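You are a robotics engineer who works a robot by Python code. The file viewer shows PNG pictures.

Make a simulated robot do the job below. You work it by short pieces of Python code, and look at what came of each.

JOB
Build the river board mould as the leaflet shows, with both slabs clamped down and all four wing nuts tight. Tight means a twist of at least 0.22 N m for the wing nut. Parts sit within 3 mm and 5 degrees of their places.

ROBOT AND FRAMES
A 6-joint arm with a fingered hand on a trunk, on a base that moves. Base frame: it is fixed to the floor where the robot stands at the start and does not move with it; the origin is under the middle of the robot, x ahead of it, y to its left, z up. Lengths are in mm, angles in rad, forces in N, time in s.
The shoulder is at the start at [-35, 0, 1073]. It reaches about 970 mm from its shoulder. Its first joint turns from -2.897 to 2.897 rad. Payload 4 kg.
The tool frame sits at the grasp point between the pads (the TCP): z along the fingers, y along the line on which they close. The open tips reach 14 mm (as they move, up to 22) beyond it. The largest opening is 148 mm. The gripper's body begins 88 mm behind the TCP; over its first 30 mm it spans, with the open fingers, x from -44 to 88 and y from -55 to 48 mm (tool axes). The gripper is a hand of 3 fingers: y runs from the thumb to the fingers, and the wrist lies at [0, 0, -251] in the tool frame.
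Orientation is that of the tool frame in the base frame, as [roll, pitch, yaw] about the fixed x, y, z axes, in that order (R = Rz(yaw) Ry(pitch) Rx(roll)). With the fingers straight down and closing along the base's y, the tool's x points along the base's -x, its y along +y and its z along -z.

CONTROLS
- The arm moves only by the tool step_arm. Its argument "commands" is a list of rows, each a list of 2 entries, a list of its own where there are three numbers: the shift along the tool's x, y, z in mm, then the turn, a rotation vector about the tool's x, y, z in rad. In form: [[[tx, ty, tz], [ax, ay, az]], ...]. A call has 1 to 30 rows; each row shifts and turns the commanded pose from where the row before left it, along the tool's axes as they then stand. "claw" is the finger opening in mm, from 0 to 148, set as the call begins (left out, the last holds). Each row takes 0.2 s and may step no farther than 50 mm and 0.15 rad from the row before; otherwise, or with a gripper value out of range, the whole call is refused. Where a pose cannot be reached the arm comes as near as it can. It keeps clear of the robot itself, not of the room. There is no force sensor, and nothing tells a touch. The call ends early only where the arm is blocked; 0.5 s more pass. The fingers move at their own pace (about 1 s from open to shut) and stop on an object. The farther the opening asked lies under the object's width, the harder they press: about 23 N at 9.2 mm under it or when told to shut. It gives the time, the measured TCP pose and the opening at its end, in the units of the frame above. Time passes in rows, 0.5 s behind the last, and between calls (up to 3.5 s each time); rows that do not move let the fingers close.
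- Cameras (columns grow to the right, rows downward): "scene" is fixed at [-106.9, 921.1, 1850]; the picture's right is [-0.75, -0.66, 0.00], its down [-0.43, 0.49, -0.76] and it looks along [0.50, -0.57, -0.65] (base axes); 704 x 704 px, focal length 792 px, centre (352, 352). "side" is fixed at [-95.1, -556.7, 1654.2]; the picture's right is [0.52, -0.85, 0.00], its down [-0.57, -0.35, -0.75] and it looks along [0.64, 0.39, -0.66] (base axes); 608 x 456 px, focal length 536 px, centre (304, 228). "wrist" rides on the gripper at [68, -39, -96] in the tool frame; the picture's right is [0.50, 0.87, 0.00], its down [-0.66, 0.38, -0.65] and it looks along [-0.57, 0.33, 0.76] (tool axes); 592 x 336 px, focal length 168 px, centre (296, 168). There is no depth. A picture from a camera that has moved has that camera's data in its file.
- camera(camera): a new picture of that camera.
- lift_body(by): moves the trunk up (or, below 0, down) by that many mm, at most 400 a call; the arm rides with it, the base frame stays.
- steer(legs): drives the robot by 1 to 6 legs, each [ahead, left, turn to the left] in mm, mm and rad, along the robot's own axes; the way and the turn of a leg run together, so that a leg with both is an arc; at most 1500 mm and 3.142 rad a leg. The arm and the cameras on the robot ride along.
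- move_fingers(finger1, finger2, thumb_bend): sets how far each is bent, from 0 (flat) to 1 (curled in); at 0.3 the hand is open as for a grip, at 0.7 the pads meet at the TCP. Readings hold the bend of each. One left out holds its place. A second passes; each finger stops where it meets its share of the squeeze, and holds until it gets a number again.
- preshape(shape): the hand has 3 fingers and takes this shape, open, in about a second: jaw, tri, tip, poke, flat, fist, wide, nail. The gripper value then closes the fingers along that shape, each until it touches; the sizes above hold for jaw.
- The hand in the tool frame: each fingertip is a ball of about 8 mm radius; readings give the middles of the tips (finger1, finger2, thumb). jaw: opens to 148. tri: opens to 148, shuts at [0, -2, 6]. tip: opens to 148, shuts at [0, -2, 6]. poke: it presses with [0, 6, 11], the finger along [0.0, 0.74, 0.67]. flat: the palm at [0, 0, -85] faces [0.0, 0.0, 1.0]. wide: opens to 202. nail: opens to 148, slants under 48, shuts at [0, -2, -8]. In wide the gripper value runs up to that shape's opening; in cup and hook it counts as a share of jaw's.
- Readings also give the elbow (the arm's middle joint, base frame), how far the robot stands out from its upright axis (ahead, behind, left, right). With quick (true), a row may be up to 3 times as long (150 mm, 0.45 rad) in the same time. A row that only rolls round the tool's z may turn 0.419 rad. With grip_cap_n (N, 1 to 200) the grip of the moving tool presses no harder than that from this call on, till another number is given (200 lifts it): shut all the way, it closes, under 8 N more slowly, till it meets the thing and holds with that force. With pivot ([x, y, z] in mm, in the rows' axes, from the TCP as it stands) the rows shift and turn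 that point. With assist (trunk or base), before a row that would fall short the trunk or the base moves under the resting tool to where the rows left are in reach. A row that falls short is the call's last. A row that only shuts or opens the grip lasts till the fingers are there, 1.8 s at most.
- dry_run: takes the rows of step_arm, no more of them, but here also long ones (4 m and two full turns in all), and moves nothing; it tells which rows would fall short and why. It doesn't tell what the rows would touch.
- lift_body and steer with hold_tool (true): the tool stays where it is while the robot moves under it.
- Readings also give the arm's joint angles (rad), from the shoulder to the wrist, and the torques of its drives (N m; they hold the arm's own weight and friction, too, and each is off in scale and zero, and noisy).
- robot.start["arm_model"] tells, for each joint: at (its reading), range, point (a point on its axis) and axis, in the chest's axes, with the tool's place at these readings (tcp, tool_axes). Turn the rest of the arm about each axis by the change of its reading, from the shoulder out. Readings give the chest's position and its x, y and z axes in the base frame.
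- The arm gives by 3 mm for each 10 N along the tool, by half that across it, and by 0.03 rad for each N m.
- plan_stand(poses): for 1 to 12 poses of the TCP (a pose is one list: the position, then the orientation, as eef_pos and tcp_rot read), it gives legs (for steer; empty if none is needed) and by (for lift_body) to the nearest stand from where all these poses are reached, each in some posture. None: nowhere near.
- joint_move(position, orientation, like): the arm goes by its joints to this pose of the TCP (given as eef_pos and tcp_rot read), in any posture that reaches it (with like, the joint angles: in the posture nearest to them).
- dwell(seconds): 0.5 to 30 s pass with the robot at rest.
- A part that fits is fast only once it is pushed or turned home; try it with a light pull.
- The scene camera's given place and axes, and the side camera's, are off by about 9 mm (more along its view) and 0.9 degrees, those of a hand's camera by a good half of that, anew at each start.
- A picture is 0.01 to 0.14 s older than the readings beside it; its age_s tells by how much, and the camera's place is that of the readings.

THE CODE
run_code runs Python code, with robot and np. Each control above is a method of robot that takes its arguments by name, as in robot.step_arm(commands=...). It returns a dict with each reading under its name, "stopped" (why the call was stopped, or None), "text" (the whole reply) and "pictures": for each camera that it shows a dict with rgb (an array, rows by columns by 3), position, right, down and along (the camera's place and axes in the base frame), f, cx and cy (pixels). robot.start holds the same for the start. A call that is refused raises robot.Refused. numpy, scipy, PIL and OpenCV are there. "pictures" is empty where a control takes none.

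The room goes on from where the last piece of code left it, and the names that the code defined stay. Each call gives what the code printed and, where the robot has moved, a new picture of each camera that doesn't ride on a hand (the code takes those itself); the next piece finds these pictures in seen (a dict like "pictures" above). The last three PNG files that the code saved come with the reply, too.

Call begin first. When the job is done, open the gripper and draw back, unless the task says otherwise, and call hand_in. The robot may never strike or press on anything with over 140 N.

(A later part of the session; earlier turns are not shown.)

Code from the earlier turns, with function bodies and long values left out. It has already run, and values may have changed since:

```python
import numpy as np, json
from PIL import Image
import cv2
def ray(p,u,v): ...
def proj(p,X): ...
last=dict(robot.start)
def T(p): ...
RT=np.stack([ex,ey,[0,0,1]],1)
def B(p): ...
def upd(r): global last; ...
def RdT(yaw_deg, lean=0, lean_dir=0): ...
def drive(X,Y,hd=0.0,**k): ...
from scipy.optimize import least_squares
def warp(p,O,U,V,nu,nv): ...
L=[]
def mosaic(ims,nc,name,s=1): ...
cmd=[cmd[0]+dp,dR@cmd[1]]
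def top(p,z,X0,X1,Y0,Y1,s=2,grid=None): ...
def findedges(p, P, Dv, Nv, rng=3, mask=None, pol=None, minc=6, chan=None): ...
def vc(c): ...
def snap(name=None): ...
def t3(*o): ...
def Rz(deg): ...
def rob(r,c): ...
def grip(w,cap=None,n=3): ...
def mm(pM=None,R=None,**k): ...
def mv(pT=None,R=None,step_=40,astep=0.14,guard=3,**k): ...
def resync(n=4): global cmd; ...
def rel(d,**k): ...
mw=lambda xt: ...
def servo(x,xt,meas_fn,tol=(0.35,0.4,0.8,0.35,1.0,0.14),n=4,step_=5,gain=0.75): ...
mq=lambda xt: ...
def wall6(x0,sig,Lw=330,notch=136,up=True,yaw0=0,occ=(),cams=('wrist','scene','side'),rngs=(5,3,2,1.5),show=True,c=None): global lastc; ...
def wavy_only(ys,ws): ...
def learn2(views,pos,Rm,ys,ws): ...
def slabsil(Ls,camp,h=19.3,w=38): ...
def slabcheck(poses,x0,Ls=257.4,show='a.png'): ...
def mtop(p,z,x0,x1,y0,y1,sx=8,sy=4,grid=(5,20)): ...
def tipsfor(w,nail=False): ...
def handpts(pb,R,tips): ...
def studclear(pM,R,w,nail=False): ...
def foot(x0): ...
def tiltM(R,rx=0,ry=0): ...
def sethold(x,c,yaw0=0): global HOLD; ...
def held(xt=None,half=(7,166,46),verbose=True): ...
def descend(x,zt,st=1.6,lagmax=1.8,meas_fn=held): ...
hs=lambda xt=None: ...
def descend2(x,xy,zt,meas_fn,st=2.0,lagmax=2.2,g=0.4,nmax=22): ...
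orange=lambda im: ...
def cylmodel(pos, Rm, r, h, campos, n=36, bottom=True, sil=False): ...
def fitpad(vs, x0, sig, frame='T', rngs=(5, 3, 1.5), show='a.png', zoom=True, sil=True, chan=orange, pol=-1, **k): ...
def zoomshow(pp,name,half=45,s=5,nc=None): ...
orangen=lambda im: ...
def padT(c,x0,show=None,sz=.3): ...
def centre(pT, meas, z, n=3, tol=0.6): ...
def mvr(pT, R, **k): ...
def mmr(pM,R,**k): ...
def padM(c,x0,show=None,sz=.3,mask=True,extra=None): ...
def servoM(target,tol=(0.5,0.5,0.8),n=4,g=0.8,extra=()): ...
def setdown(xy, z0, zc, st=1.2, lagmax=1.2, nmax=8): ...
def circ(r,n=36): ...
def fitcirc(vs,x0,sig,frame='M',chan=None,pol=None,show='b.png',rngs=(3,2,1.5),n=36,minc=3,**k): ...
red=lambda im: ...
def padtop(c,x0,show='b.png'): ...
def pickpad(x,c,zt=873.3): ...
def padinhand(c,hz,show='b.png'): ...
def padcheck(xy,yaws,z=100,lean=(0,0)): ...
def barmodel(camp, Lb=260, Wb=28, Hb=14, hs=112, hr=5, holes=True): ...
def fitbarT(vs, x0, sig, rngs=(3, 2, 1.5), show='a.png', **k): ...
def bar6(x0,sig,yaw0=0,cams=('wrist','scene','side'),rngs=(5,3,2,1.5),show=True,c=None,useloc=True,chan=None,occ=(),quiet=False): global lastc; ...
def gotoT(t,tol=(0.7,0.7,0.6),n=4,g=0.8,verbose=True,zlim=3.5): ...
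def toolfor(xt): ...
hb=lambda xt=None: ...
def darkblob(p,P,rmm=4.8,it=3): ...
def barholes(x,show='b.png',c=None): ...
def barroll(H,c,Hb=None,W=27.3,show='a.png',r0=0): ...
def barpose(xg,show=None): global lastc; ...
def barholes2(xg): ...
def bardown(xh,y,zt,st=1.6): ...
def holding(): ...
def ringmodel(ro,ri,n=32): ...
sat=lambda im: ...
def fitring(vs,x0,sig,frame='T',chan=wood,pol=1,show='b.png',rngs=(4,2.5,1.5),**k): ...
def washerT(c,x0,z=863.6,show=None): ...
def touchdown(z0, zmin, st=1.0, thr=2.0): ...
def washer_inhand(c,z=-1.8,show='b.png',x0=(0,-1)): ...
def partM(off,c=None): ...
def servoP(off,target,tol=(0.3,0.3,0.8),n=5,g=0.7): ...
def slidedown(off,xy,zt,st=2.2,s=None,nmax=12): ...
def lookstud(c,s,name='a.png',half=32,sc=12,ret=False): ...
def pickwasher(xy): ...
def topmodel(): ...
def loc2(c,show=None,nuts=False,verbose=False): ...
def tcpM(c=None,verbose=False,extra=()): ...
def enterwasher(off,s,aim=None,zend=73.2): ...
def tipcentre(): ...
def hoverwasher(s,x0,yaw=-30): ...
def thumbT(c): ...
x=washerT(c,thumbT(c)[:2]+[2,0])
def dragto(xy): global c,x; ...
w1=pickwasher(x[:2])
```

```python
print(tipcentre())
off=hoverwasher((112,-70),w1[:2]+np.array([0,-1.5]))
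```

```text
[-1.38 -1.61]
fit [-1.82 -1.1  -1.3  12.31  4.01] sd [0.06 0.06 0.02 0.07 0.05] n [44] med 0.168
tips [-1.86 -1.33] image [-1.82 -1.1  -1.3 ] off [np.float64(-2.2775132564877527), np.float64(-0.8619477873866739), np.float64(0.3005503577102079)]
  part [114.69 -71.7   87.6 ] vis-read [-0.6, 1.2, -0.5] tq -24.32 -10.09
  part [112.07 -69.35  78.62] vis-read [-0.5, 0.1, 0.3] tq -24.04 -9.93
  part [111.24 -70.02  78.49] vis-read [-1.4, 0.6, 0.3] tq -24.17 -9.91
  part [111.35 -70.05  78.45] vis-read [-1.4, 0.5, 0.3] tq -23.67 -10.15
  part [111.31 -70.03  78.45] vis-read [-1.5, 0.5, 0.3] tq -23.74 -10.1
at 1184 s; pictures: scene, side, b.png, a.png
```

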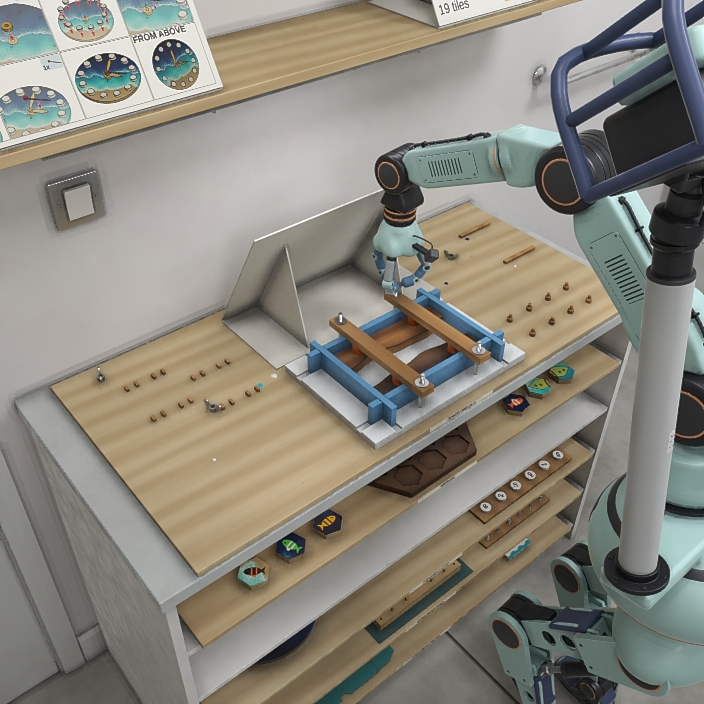

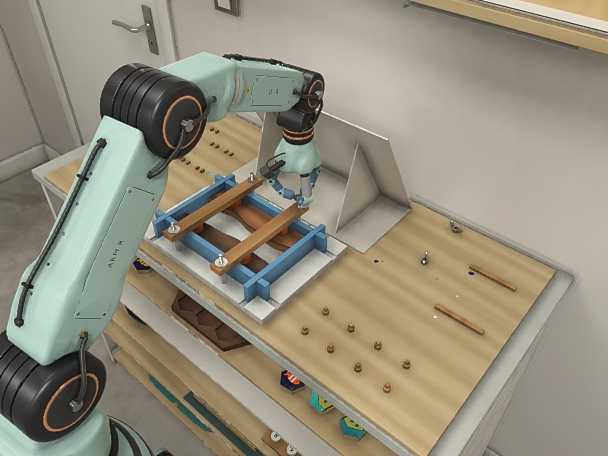

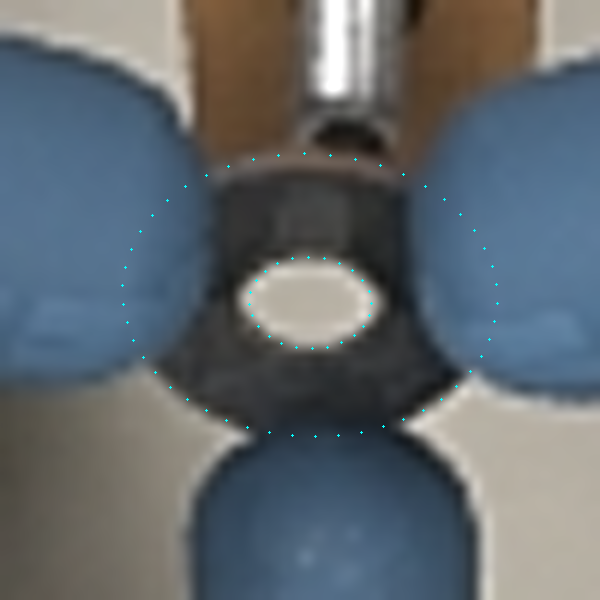

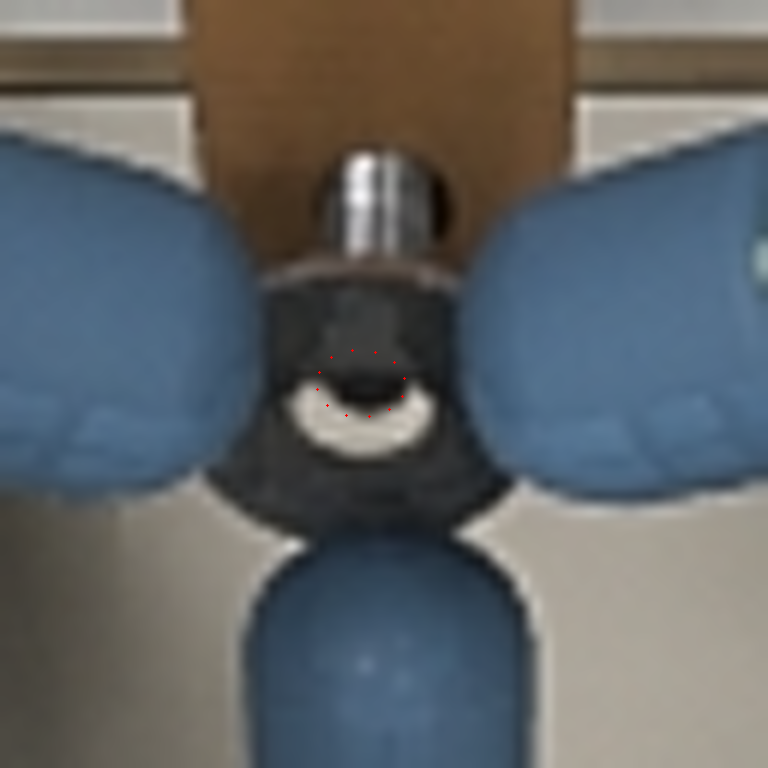

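```python
p,c,blocked=enterwasher(off,(112,-70),aim=(111.6,-70),zend=72.8);print(blocked)
```

```text
part [111.83 -70.19  76.58] dtq 0.2 18.5
  part [112.25 -70.57  75.64] dtq -0.4 18.5
  part [111.85 -70.23  74.72] dtq 0.0 18.6
  part [112.14 -70.41  73.07] dtq -0.1 18.6
  part [112.03 -70.23  72.15] dtq -0.3 18.6
False
at 1187 s; pictures: scene, side, a.png
```

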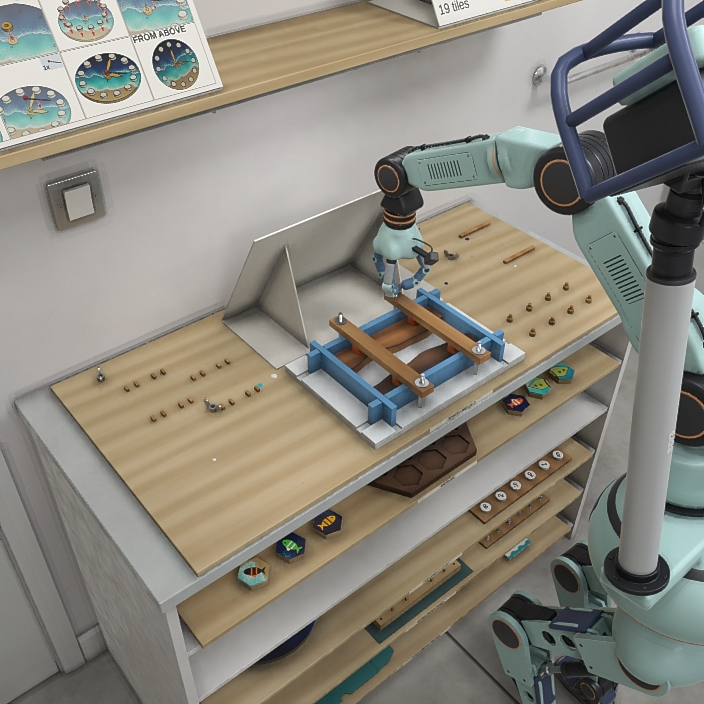

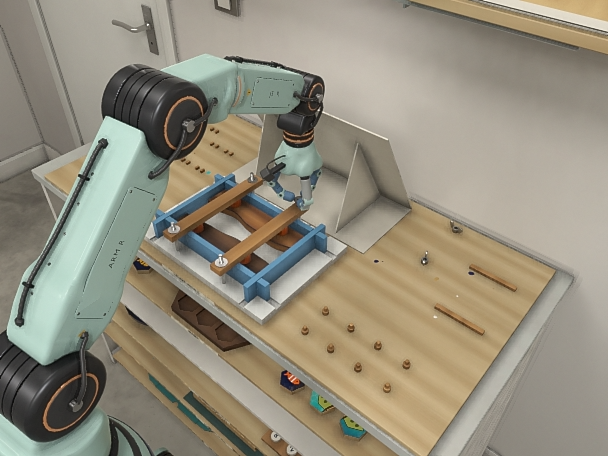

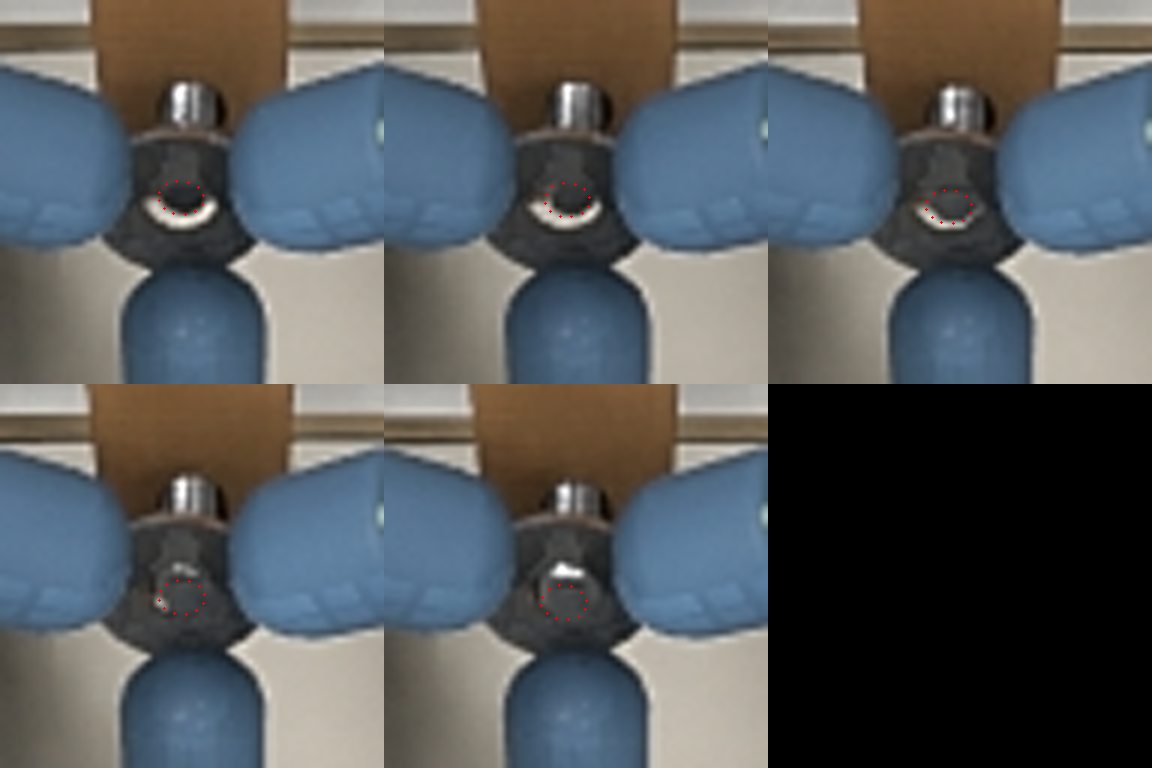

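```python
p,c,ims=slidedown(off,(111.7,-70.1),56.5,s=(112,-70))
mosaic(ims,4,'a.png')
if p[2]<59:
    grip(32); rel([0,0,30]); c=snap('b.png')
```

```text
part [111.25 -69.56  69.86] dtq 0.3 18.6
  part [111.58 -69.95  67.21] dtq -0.5 18.6
  part [111.56 -69.98  65.16] dtq 0.0 18.6
  part [111.61 -69.93  63.14] dtq -0.0 18.6
  part [112.04 -70.25  61.28] dtq -0.6 18.6
  part [111.96 -70.33  59.15] dtq 0.0 18.6
  part [112.61 -70.87  55.78] dtq 0.1 18.0
grip 30.5 [[21.0, 11.8, -8.5], [-20.0, 11.7, -7.5], [-0.4, -24.3, -7.7]]
at 1193 s; pictures: scene, side, a.png, b.png
```

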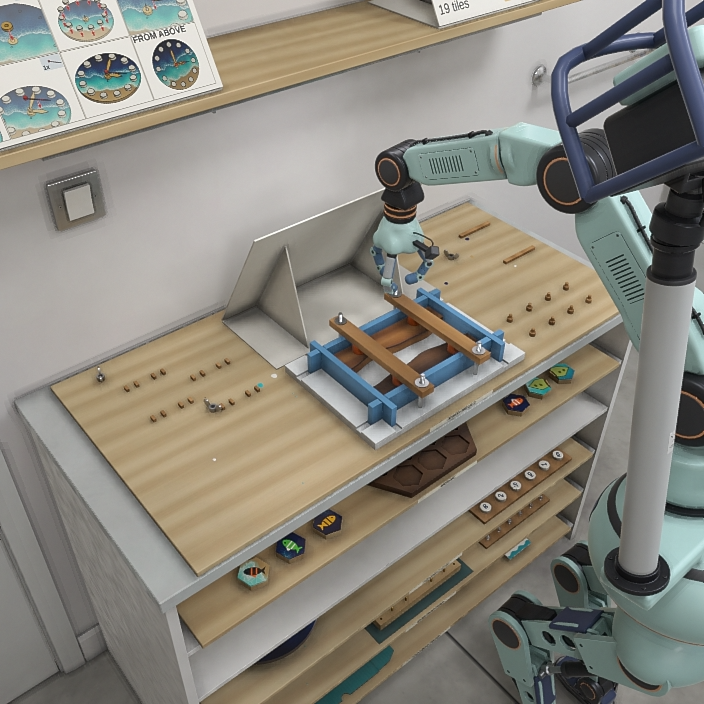

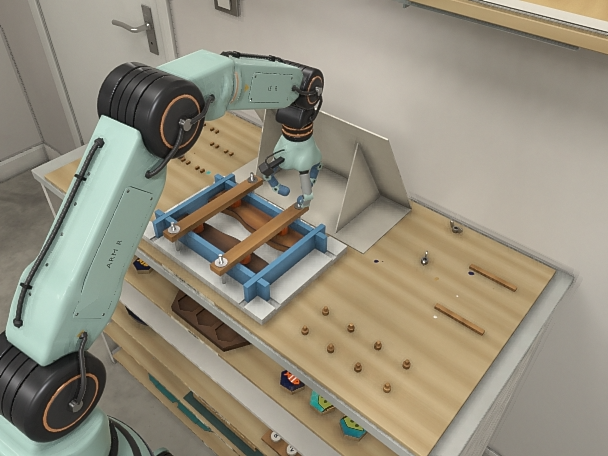

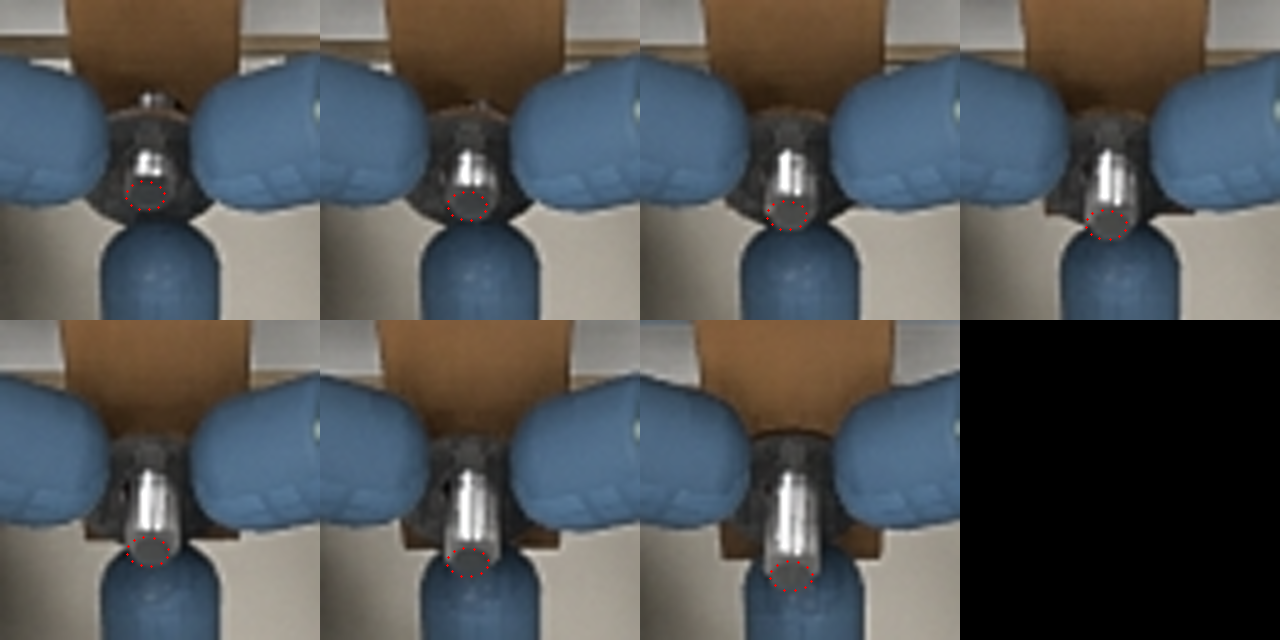

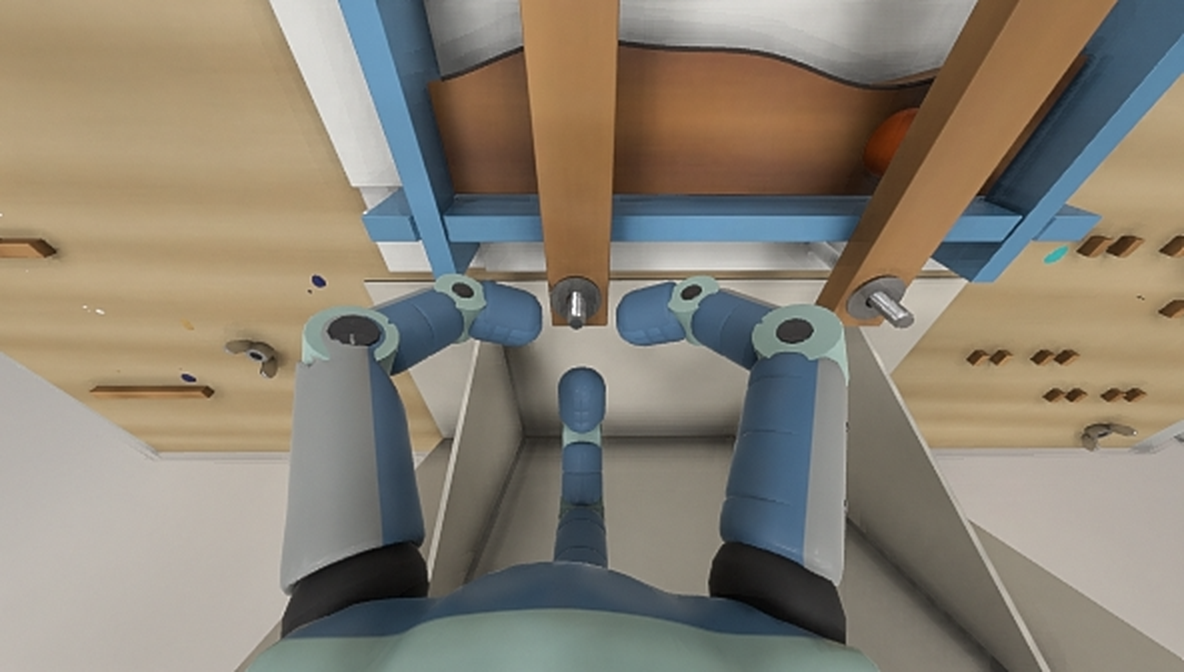

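```python
print([type(x) for x in L][:3], [ (x['rgb'].shape if isinstance(x,dict) else None) for x in L])
print([k for k in L[0].keys()])
mosaic([cv2.resize(x['rgb'],(592,336)) for x in L[:18]],3,'a.png')
```

```text
[<class 'dict'>, <class 'dict'>, <class 'dict'>] [(336, 592, 3), (336, 592, 3), (336, 592, 3), (336, 592, 3), (336, 592, 3), (336, 592, 3), (336, 592, 3), (336, 592, 3), (336, 592, 3), (336, 592, 3), (336, 592, 3), (336, 592, 3), (336, 592, 3), (336, 592, 3), (336, 592, 3), (336, 592, 3), (336, 592, 3), (336, 592, 3)]
['position', 'right', 'down', 'along', 'f', 'cx', 'cy', 'age_s', 'rgb', 'r']
at 1193 s; pictures: none, as the robot has not moved
```

```python
import os
print(os.getcwd(), os.listdir('.')[:30])
Image.open('a.png').resize((1184,1344)).save('b.png')
```

```text
/workdir/runs/start0 ['now.json', '.link', 'side_0.png', '.new', 'a.png', '.mark', 'scene_0.png', 'w.png', '.shown', 'wrist_0.png', 'pics.pkl', 'printed.txt', 'pics', 'b.png']
at 1193 s; pictures: b.png
```

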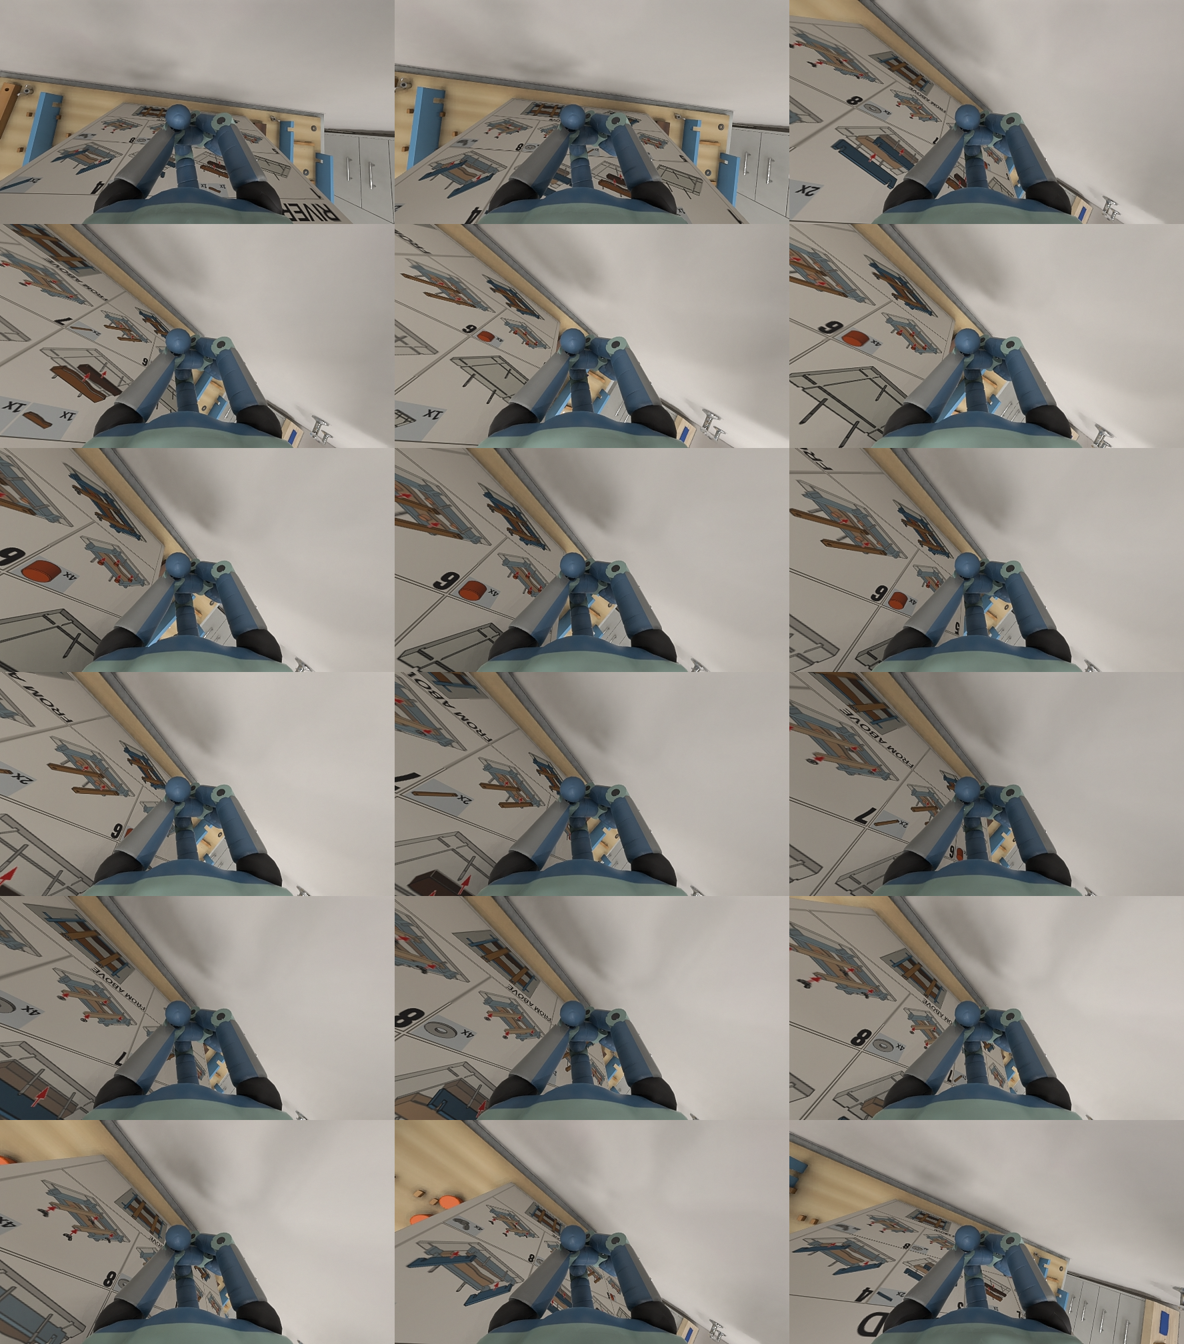

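```python
mm([60,-70,150]); mv([560,-60,1020])
drive(112,-250); resync()
mv([700,-250,930],RdT(-30))
mv([755,-240,900],RdT(-30))
c=snap('b.png')
NV=[c]
zoomshow([(vc(c),B([763,-240,870])[None])],'a.png',half=40,s=10)
```

```text
mv [ 610.4   17.  1027.5] err [ 1.26 -0.1   0.31] [ 0.03 -1.16  0.57] w 32.1 q [-0.14, 0.3, 0.0, 1.45, -0.03, 1.22, -0.9] 
mv [ 560.  -60. 1020.] err [3.21 0.54 2.  ] [1.01 0.58 0.57] w 32.1 q [0.02, 0.16, 0.0, 1.68, 0.0, 1.12, -1.06] 
base [115.247, -245.644, 0.017] None
t 1198.0 T [ 565.3 -248.5 1021.2] z-axis [-0.002, -0.001, -1.0] yaw -29.2 w 32.1 q [0.019, 0.161, 0.0, 1.682, 0.003, 1.122, -1.063] stopped None
resync [ 0.35  0.62 -0.34  1.06  1.07 -0.82] [0.68 0.68 0.64 1.59 2.2  2.45]
mv [ 700. -250.  930.] err [-0.82  1.81  1.2 ] [ 0.51 -0.3   4.79] w 32.1 q [0.02, 0.6, 0.0, 1.21, 0.0, 1.15, -1.05] 
mv [ 755. -240.  900.] err [-1.15  1.96 -2.  ] [-1.38  0.79  3.79] w 32.1 q [0.0, 0.82, 0.0, 0.87, 0.0, 1.26, -1.04]
at 1204 s; pictures: scene, side, b.png, a.png
```

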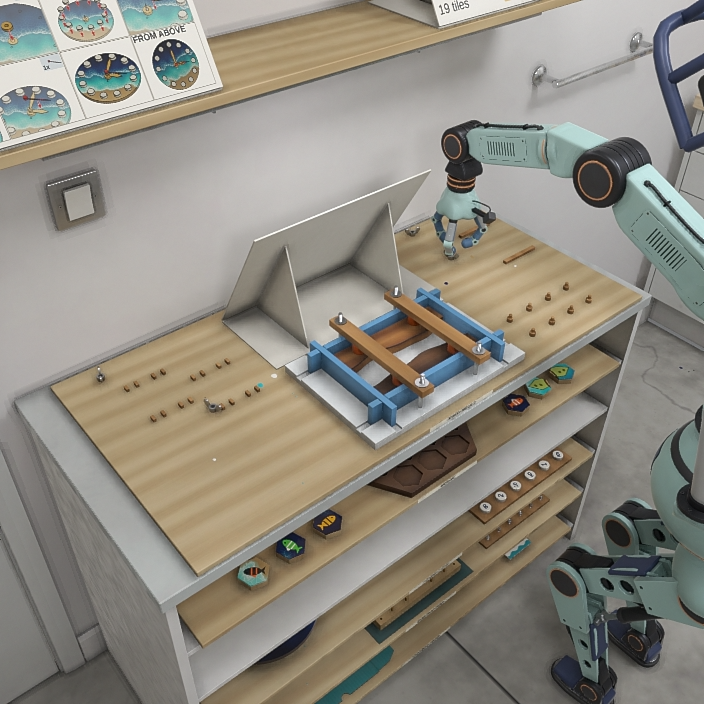

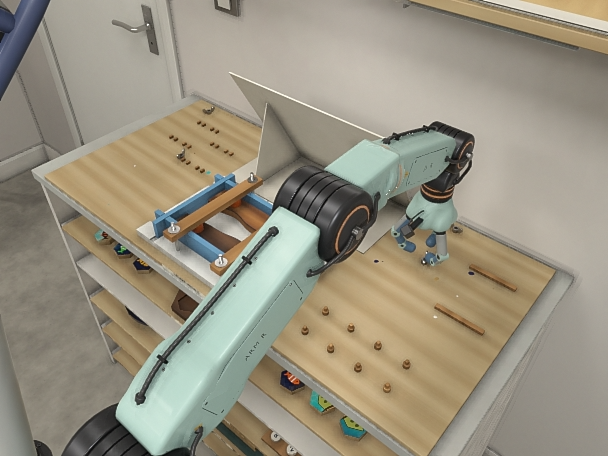

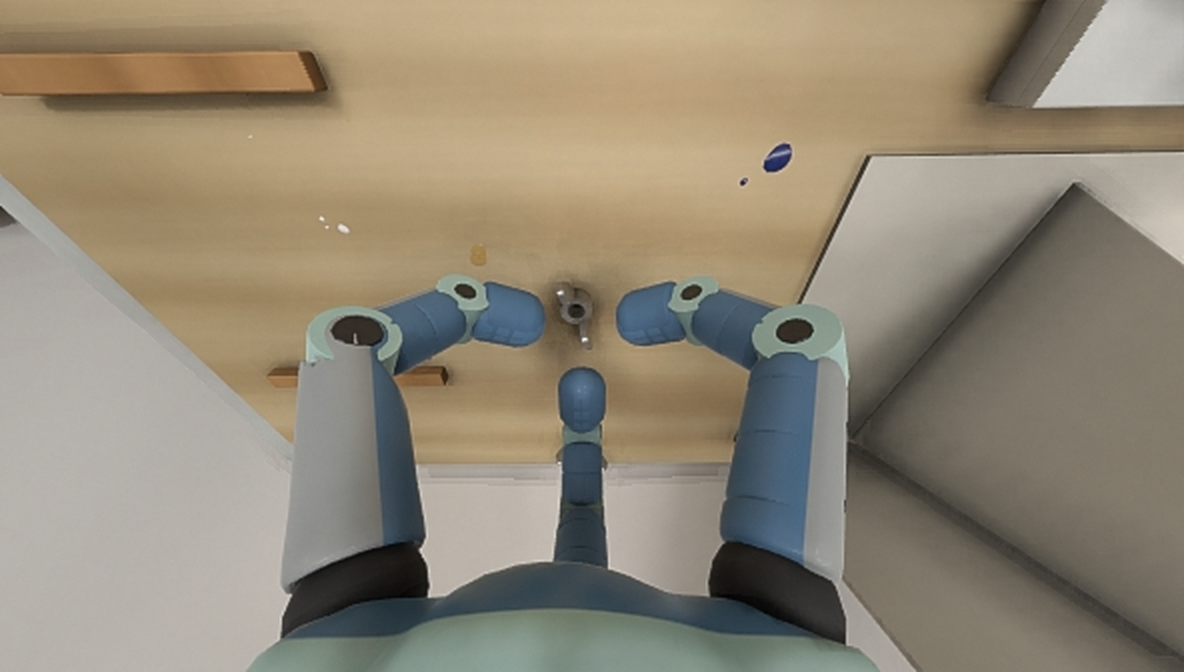

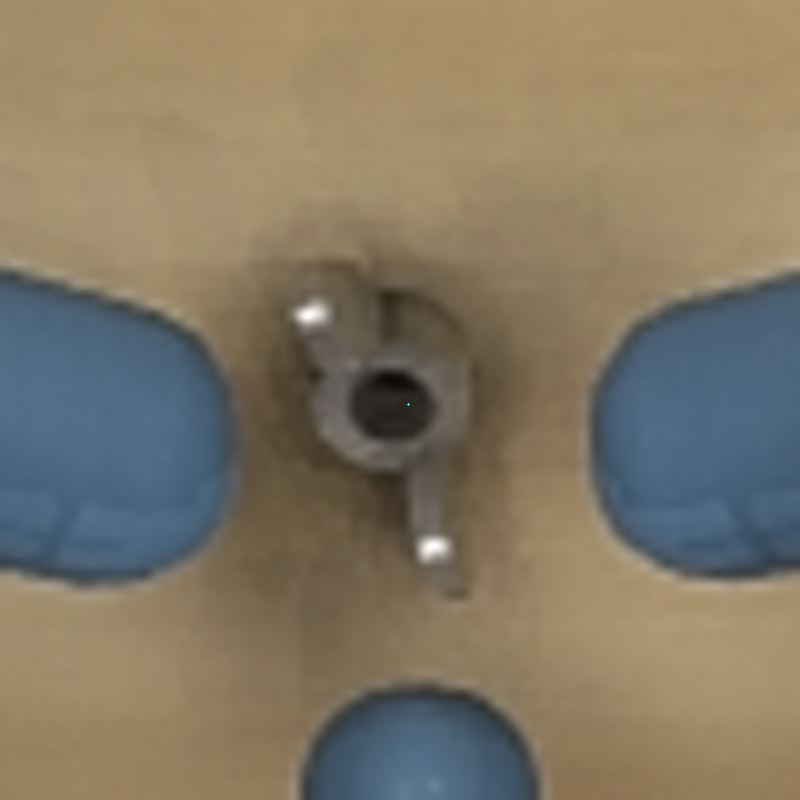

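```python
upd(robot.preshape(shape='jaw')); grip(70,200)
NV=[]
mv([762,-239,890],RdT(-30),quiet=True)
for yw in (-30,10,45,73,20,-60,-85):
    mvr([762,-239,884],RdT(yw),quiet=True);c=snap();NV.append(c)
zoomshow([(vc(c),B([763,-239,872])[None]) for c in NV],'a.png',half=32,s=6,nc=3)
print([T(c['m'][0]) for c in NV])
```

```text
grip 69.8 [[36.5, 21.2, 6.5], [-37.0, 21.3, 5.9], [0.3, -41.9, 6.1]] 
[array([ 761.79, -239.34,  883.92]), array([ 762.31, -240.82,  882.91]), array([ 761.13, -239.5 ,  883.72]), array([ 761.36, -239.14,  883.29]), array([ 761.46, -238.56,  883.65]), array([ 761.14, -238.26,  883.81]), array([ 760.87, -239.07,  884.12])]
at 1218 s; pictures: scene, side, a.png
```

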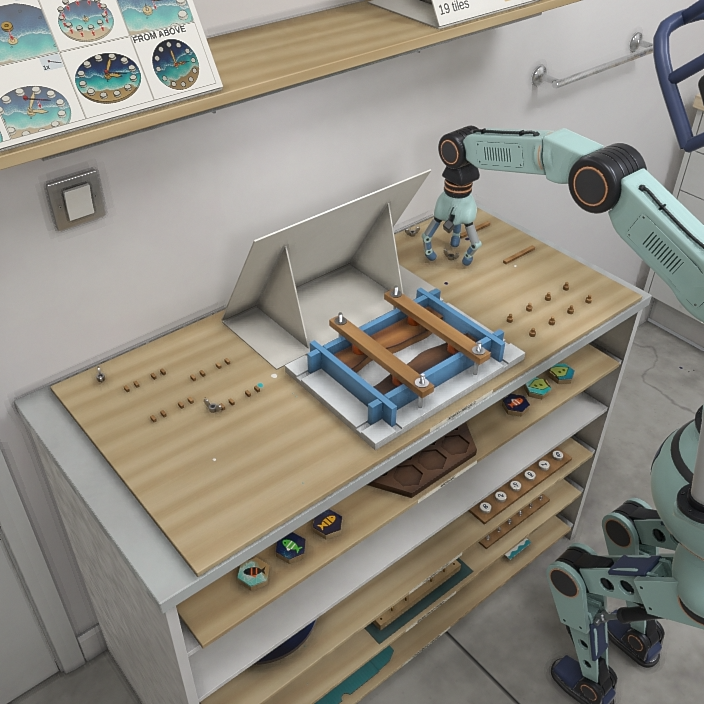

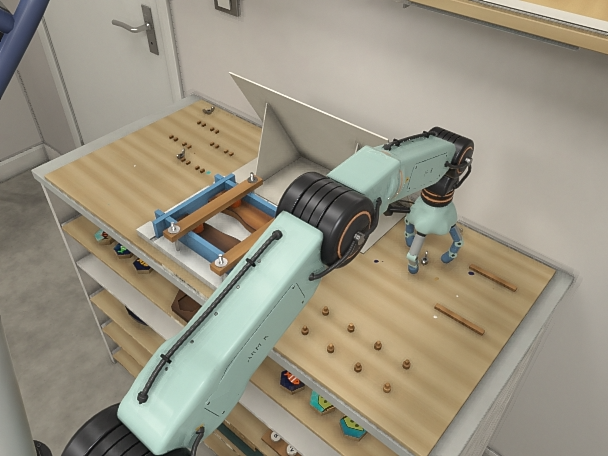

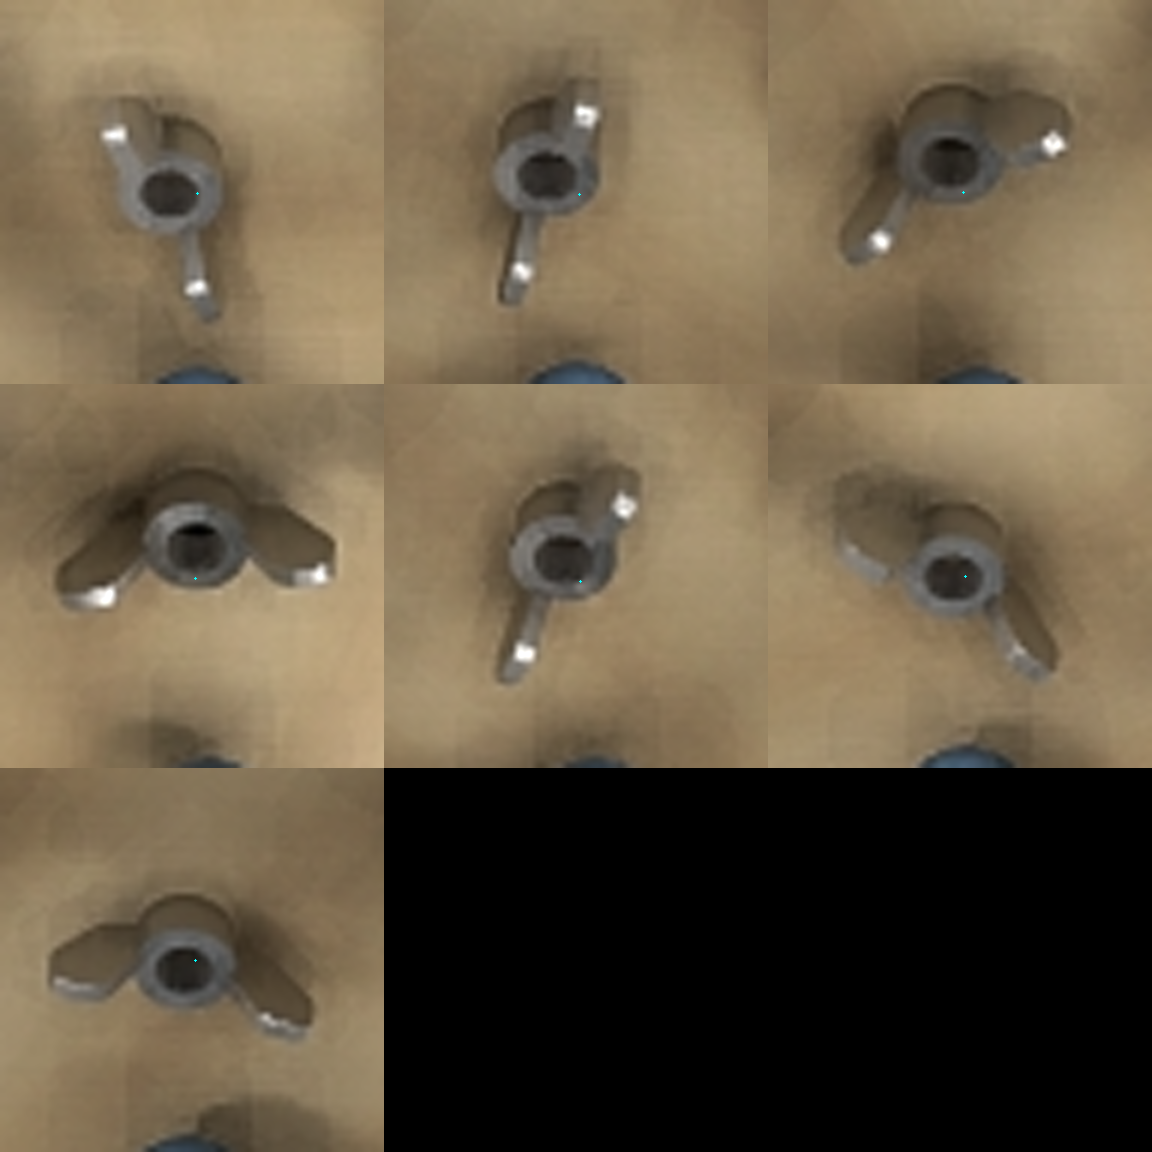

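```python
obs=[]
for c in NV:
    p=vc(c);uv=proj(p,B([762,-238,871]));g=cv2.GaussianBlur(c['rgb'].astype(np.float32).mean(2),(0,0),1.8)
    u0,v0=uv.astype(int);w=g[v0-8:v0+9,u0-8:u0+9];j,i=np.unravel_index(w.argmin(),w.shape);u,v=u0-8+i,v0-8+j
    g0=c['rgb'].astype(np.float32).mean(2)[v-7:v+8,u-7:u+8];m=np.clip(85-g0,0,20);yy,xx=np.mgrid[-7:8,-7:8];m*=(xx**2/49+yy**2/36<1)
    obs.append((p,u+.5+(m*xx).sum()/m.sum(),v+.5+(m*yy).sum()/m.sum()))
print(t3(*obs))
```

```text
(array([ 763.79, -242.72,  869.82]), [0.9, 1.1, 0.7, 0.6, 1.1, 1.0, 0.1])
at 1218 s; pictures: none, as the robot has not moved
```

```python
H0=np.array([763.79,-242.72,869.82])
ims=[]
for k,aw in ((3,15),(6,15),(2,15),(5,15)):
    p=vc(NV[k]);o,d=ray(*obs[k]);Hk=T(o+d*(869.82-o[2])/d[2])
    u=np.array([np.cos(np.radians(aw)),np.sin(np.radians(aw)),0]);n=np.array([-u[1],u[0],0]);sg=np.sign((T(p['position'])-Hk)@n)
    s=12;O=Hk+sg*1.5*n-25*u;O[2]=861.5+26
    im=warp(p,B(O),RT@u/s,np.array([0,0,-1.])/s,50*s,30*s).copy()
    for x in range(-25,26,5): im[::4,min((x+25)*s,50*s-1)]=(255,0,0);cv2.putText(im,'%d'%x,((x+25)*s+2,12),0,0.4,(255,0,0),1)
    for z in range(0,26,5): im[(26-z)*s,::4]=(255,0,0);cv2.putText(im,'%d'%z,(2,(26-z)*s-2),0,0.4,(255,0,0),1)
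    ims.append(im)
mosaic(ims,2,'a.png')
ims=[]
for k in (0,1,3,6):
    p=vc(NV[k]);o,d=ray(*obs[k]);Hk=T(o+d*(869.82-o[2])/d[2]);ims.append(top(p,869.82,Hk[0]-20,Hk[0]+20,Hk[1]-20,Hk[1]+20,s=12,grid=5))
mosaic([i[:478,:478] for i in ims],2,'b.png')
```

```text
at 1218 s; pictures: a.png, b.png
```

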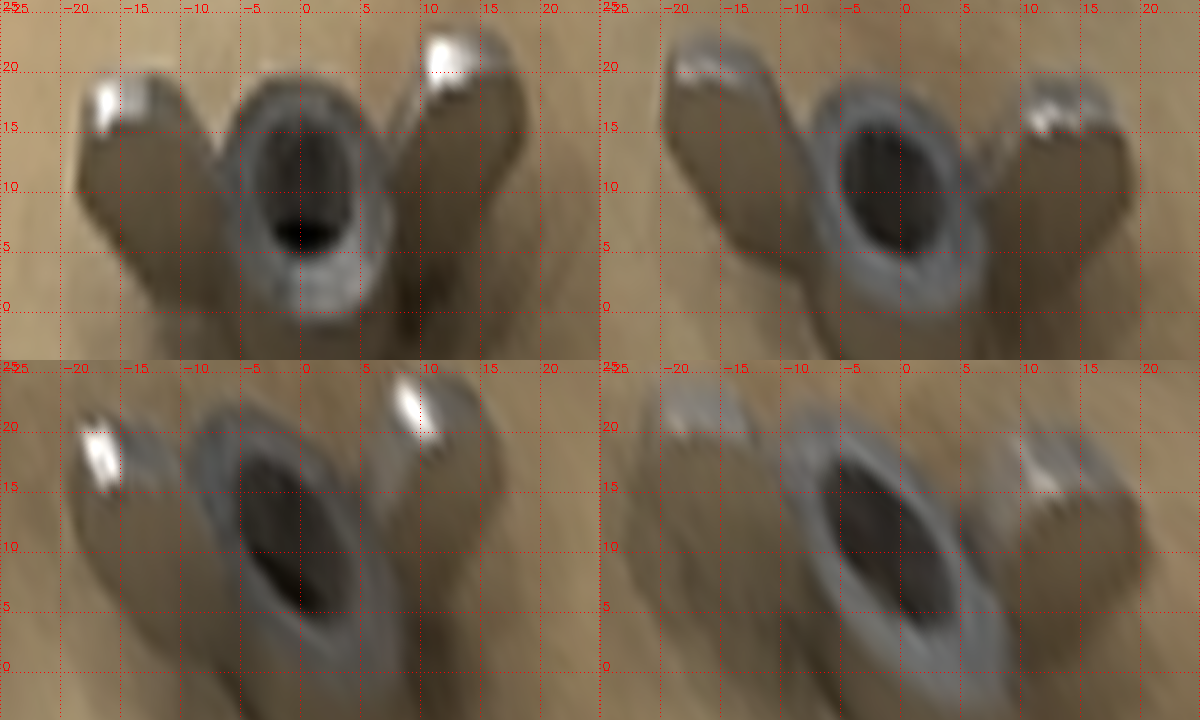

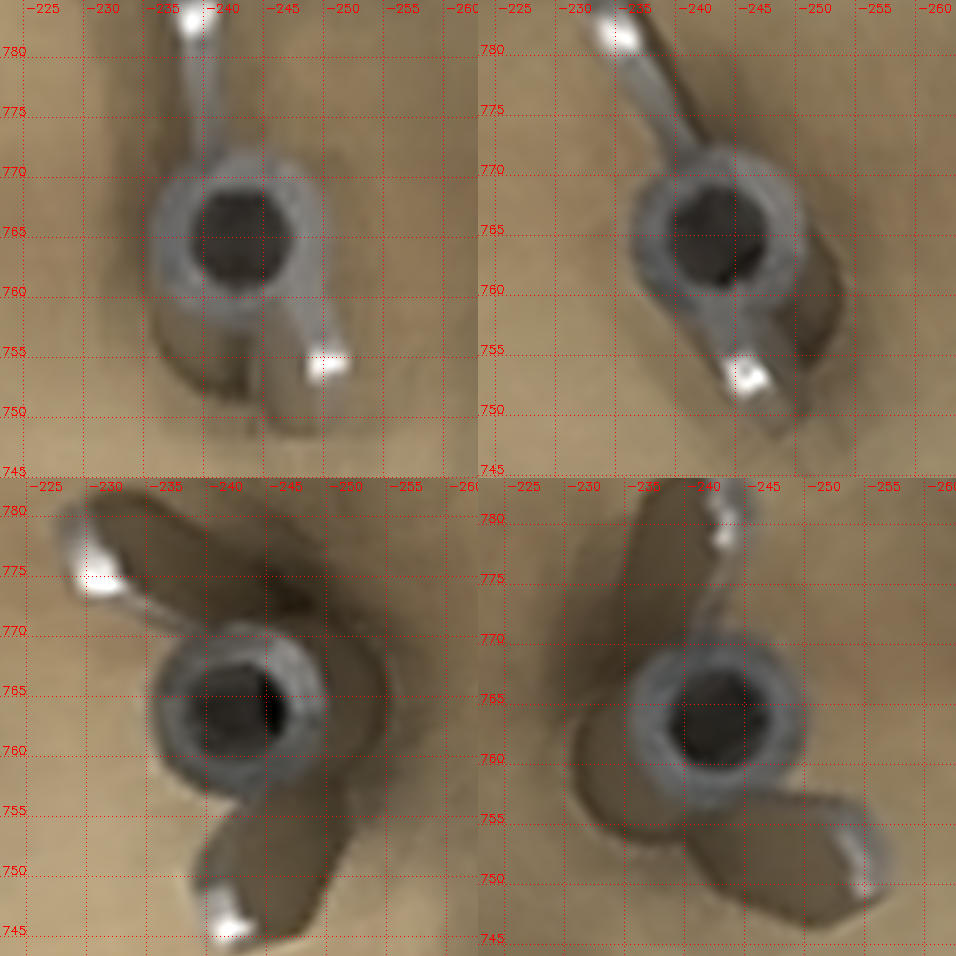

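```python
NG=dict(poly=np.array([[7,2],[12,3.5],[19,12],[18.5,16.5],[15,18],[11,17],[7,9]],float),t=1.5,r0=7.8,r1=7.3,h=8.3,rh=4.2)
def nutpts(cam_,G):
    # outline points of a wing nut in its own frame (origin: middle of its underside; x along the wings) for a camera at cam_
    P=[];D=[];N=[];own=[];po=G['poly'];t=G['t']
    a=circ(G['rh'],20);P.append(a[0]+[0,0,G['h']]);D.append(a[1]);N.append(a[2]);own+=[0]*20
    e=circ(1,36);v=cam_/np.linalg.norm(cam_)
    f=e[2]@v>0
    P.append(np.where(f[:,None],e[0]*G['r0'],e[0]*G['r1']+[0,0,G['h']]));D.append(e[1]);N.append(e[2]);own+=[1]*36
    for sg,o in ((1,2),(-1,3)):
        fy=np.sign(cam_[1])
        for i in range(len(po)-1):
            a=np.array([sg*po[i,0],0,po[i,1]]);b=np.array([sg*po[i+1,0],0,po[i+1,1]]);d=b-a;d/=np.linalg.norm(d);n=np.array([d[2],0,-d[0]])*sg
            y=-fy*t if n@(cam_-a)>0 else fy*t
            for s in (0.15,0.38,0.62,0.85):
                P.append([a+(b-a)*s+[0,y,0]]);D.append([d]);N.append([n*np.sign(1 if True else 1)*0.0+np.array([0,y,0])/t*0.5+n*0.5]);own.append(o)
    return np.vstack(P),np.vstack(D),np.vstack(N),np.array(own)
def nuthulls(G):
    e=circ(1,24)[0];hs=[np.vstack([e*G['r0'],e*G['r1']+[0,0,G['h']]])]
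    for sg in (1,-1): hs.append(np.array([[sg*x,y,z] for x,z in G['poly'] for y in (-G['t'],G['t'])]))
    return hs
def nutvis(p,O,R,G):
    P,D,N,own=nutpts((p['position']-O)@R,G);uv=proj(p,O+P@R.T);ok=np.ones(len(P),bool)
    for j,h in enumerate(nuthulls(G)):
        hull=cv2.convexHull(proj(p,O+h@R.T).astype(np.float32))
        for i in np.where((own!=j+1)&(own!=0))[0]:
            if cv2.pointPolygonTest(hull,tuple(map(float,uv[i])),True)>-1.0: ok[i]=False
    return ok
def nutedges(p,O,R,G,rng,mask=None,minc=3):
    cam0=(p['position']-O)@R;P,D,N,own=nutpts(cam0,G);ok=nutvis(p,O,R,G);out=[]
    for sel,pol in ((ok&(own==0),1),(ok&(own>0),None)):
        ii=np.where(sel)[0];i,uv,n=findedges(p,O+P[ii]@R.T,D[ii]@R.T,N[ii]@R.T,rng,mask,pol=pol,minc=minc);out.append((ii[i],uv,n))
    return cam0,np.concatenate([o[0] for o in out]),np.vstack([o[1] for o in out]),np.vstack([o[2] for o in out])
def unG(g): return dict(poly=g[:14].reshape(7,2),t=g[14],r0=g[15],r1=g[16],h=g[17],rh=g[18])
g0=np.r_[NG['poly'].ravel(),1.5,7.8,7.3,8.3,4.2];vs=[vc(c) for c in NV]
x=np.r_[g0,763.8,-242.7,861.5,20.5,np.zeros(3*len(vs))]
for k in range(len(vs)):
    o,d=ray(*obs[k]);x[23+3*k:25+3*k]=T(o+d*(869.82-o[2])/d[2])[:2]-H0[:2]
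x0=x.copy();x0[23:]=0;sig=np.r_[[.05,1]+[1.5]*10+[.05,1],.5,.7,.7,1.5,.3,3,3,.7,10,np.ones(3*len(vs))*.6]
pose=lambda x,k:(B(x[19:22]+x[23+3*k:26+3*k]),RT@Rz(x[22]))
for rng in (2.5,2,1.5,1.5):
    E=[nutedges(p,*pose(x,k),unG(x),rng) for k,p in enumerate(vs)]
    def f(x):
        G=unG(x);r=[]
        for k,p in enumerate(vs):
            O,R=pose(x,k);cam0,i,uv,n=E[k];r.append(rob(np.sum((proj(p,O+nutpts(cam0,G)[0][i]@R.T)-uv)*n,1)/0.25,1.5))
        return np.concatenate(r+[(x-x0)/sig])
    r=least_squares(f,x,x_scale='jac',max_nfev=15);x=r.x
print(unG(x),x[19:23],x[23:].reshape(-1,3),np.median(abs(r.fun))*.25)
def nutshow(p,O,R,G):
    P=nutpts((p['position']-O)@R,G)[0][nutvis(p,O,R,G)];return (p,O+P@R.T)
zoomshow([nutshow(p,*pose(x,k),unG(x)) for k,p in enumerate(vs)],'a.png',half=28,s=7,nc=3)
xg=x
```

```text
{'poly': array([[ 7.  ,  1.33],
       [13.07,  3.12],
       [19.25, 11.9 ],
       [18.4 , 17.27],
       [14.85, 18.67],
       [11.35, 17.59],
       [ 6.99, 10.58]]), 't': np.float64(1.3873440403818558), 'r0': np.float64(7.467391342083048), 'r1': np.float64(7.414912595598037), 'h': np.float64(8.850117828470564), 'rh': np.float64(4.083254103253504)} [ 763.91 -242.69  861.2    20.51] [[ 0.28 -0.35  0.67]
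 [ 0.91 -0.85 -0.15]
 [-0.16 -0.17 -0.34]
 [-0.11  0.05 -0.16]
 [-0.53  0.41 -0.09]
 [-0.04  1.02 -0.13]
 [-0.35 -0.1  -0.03]] 0.07592263766398161
at 1218 s; pictures: a.png
```

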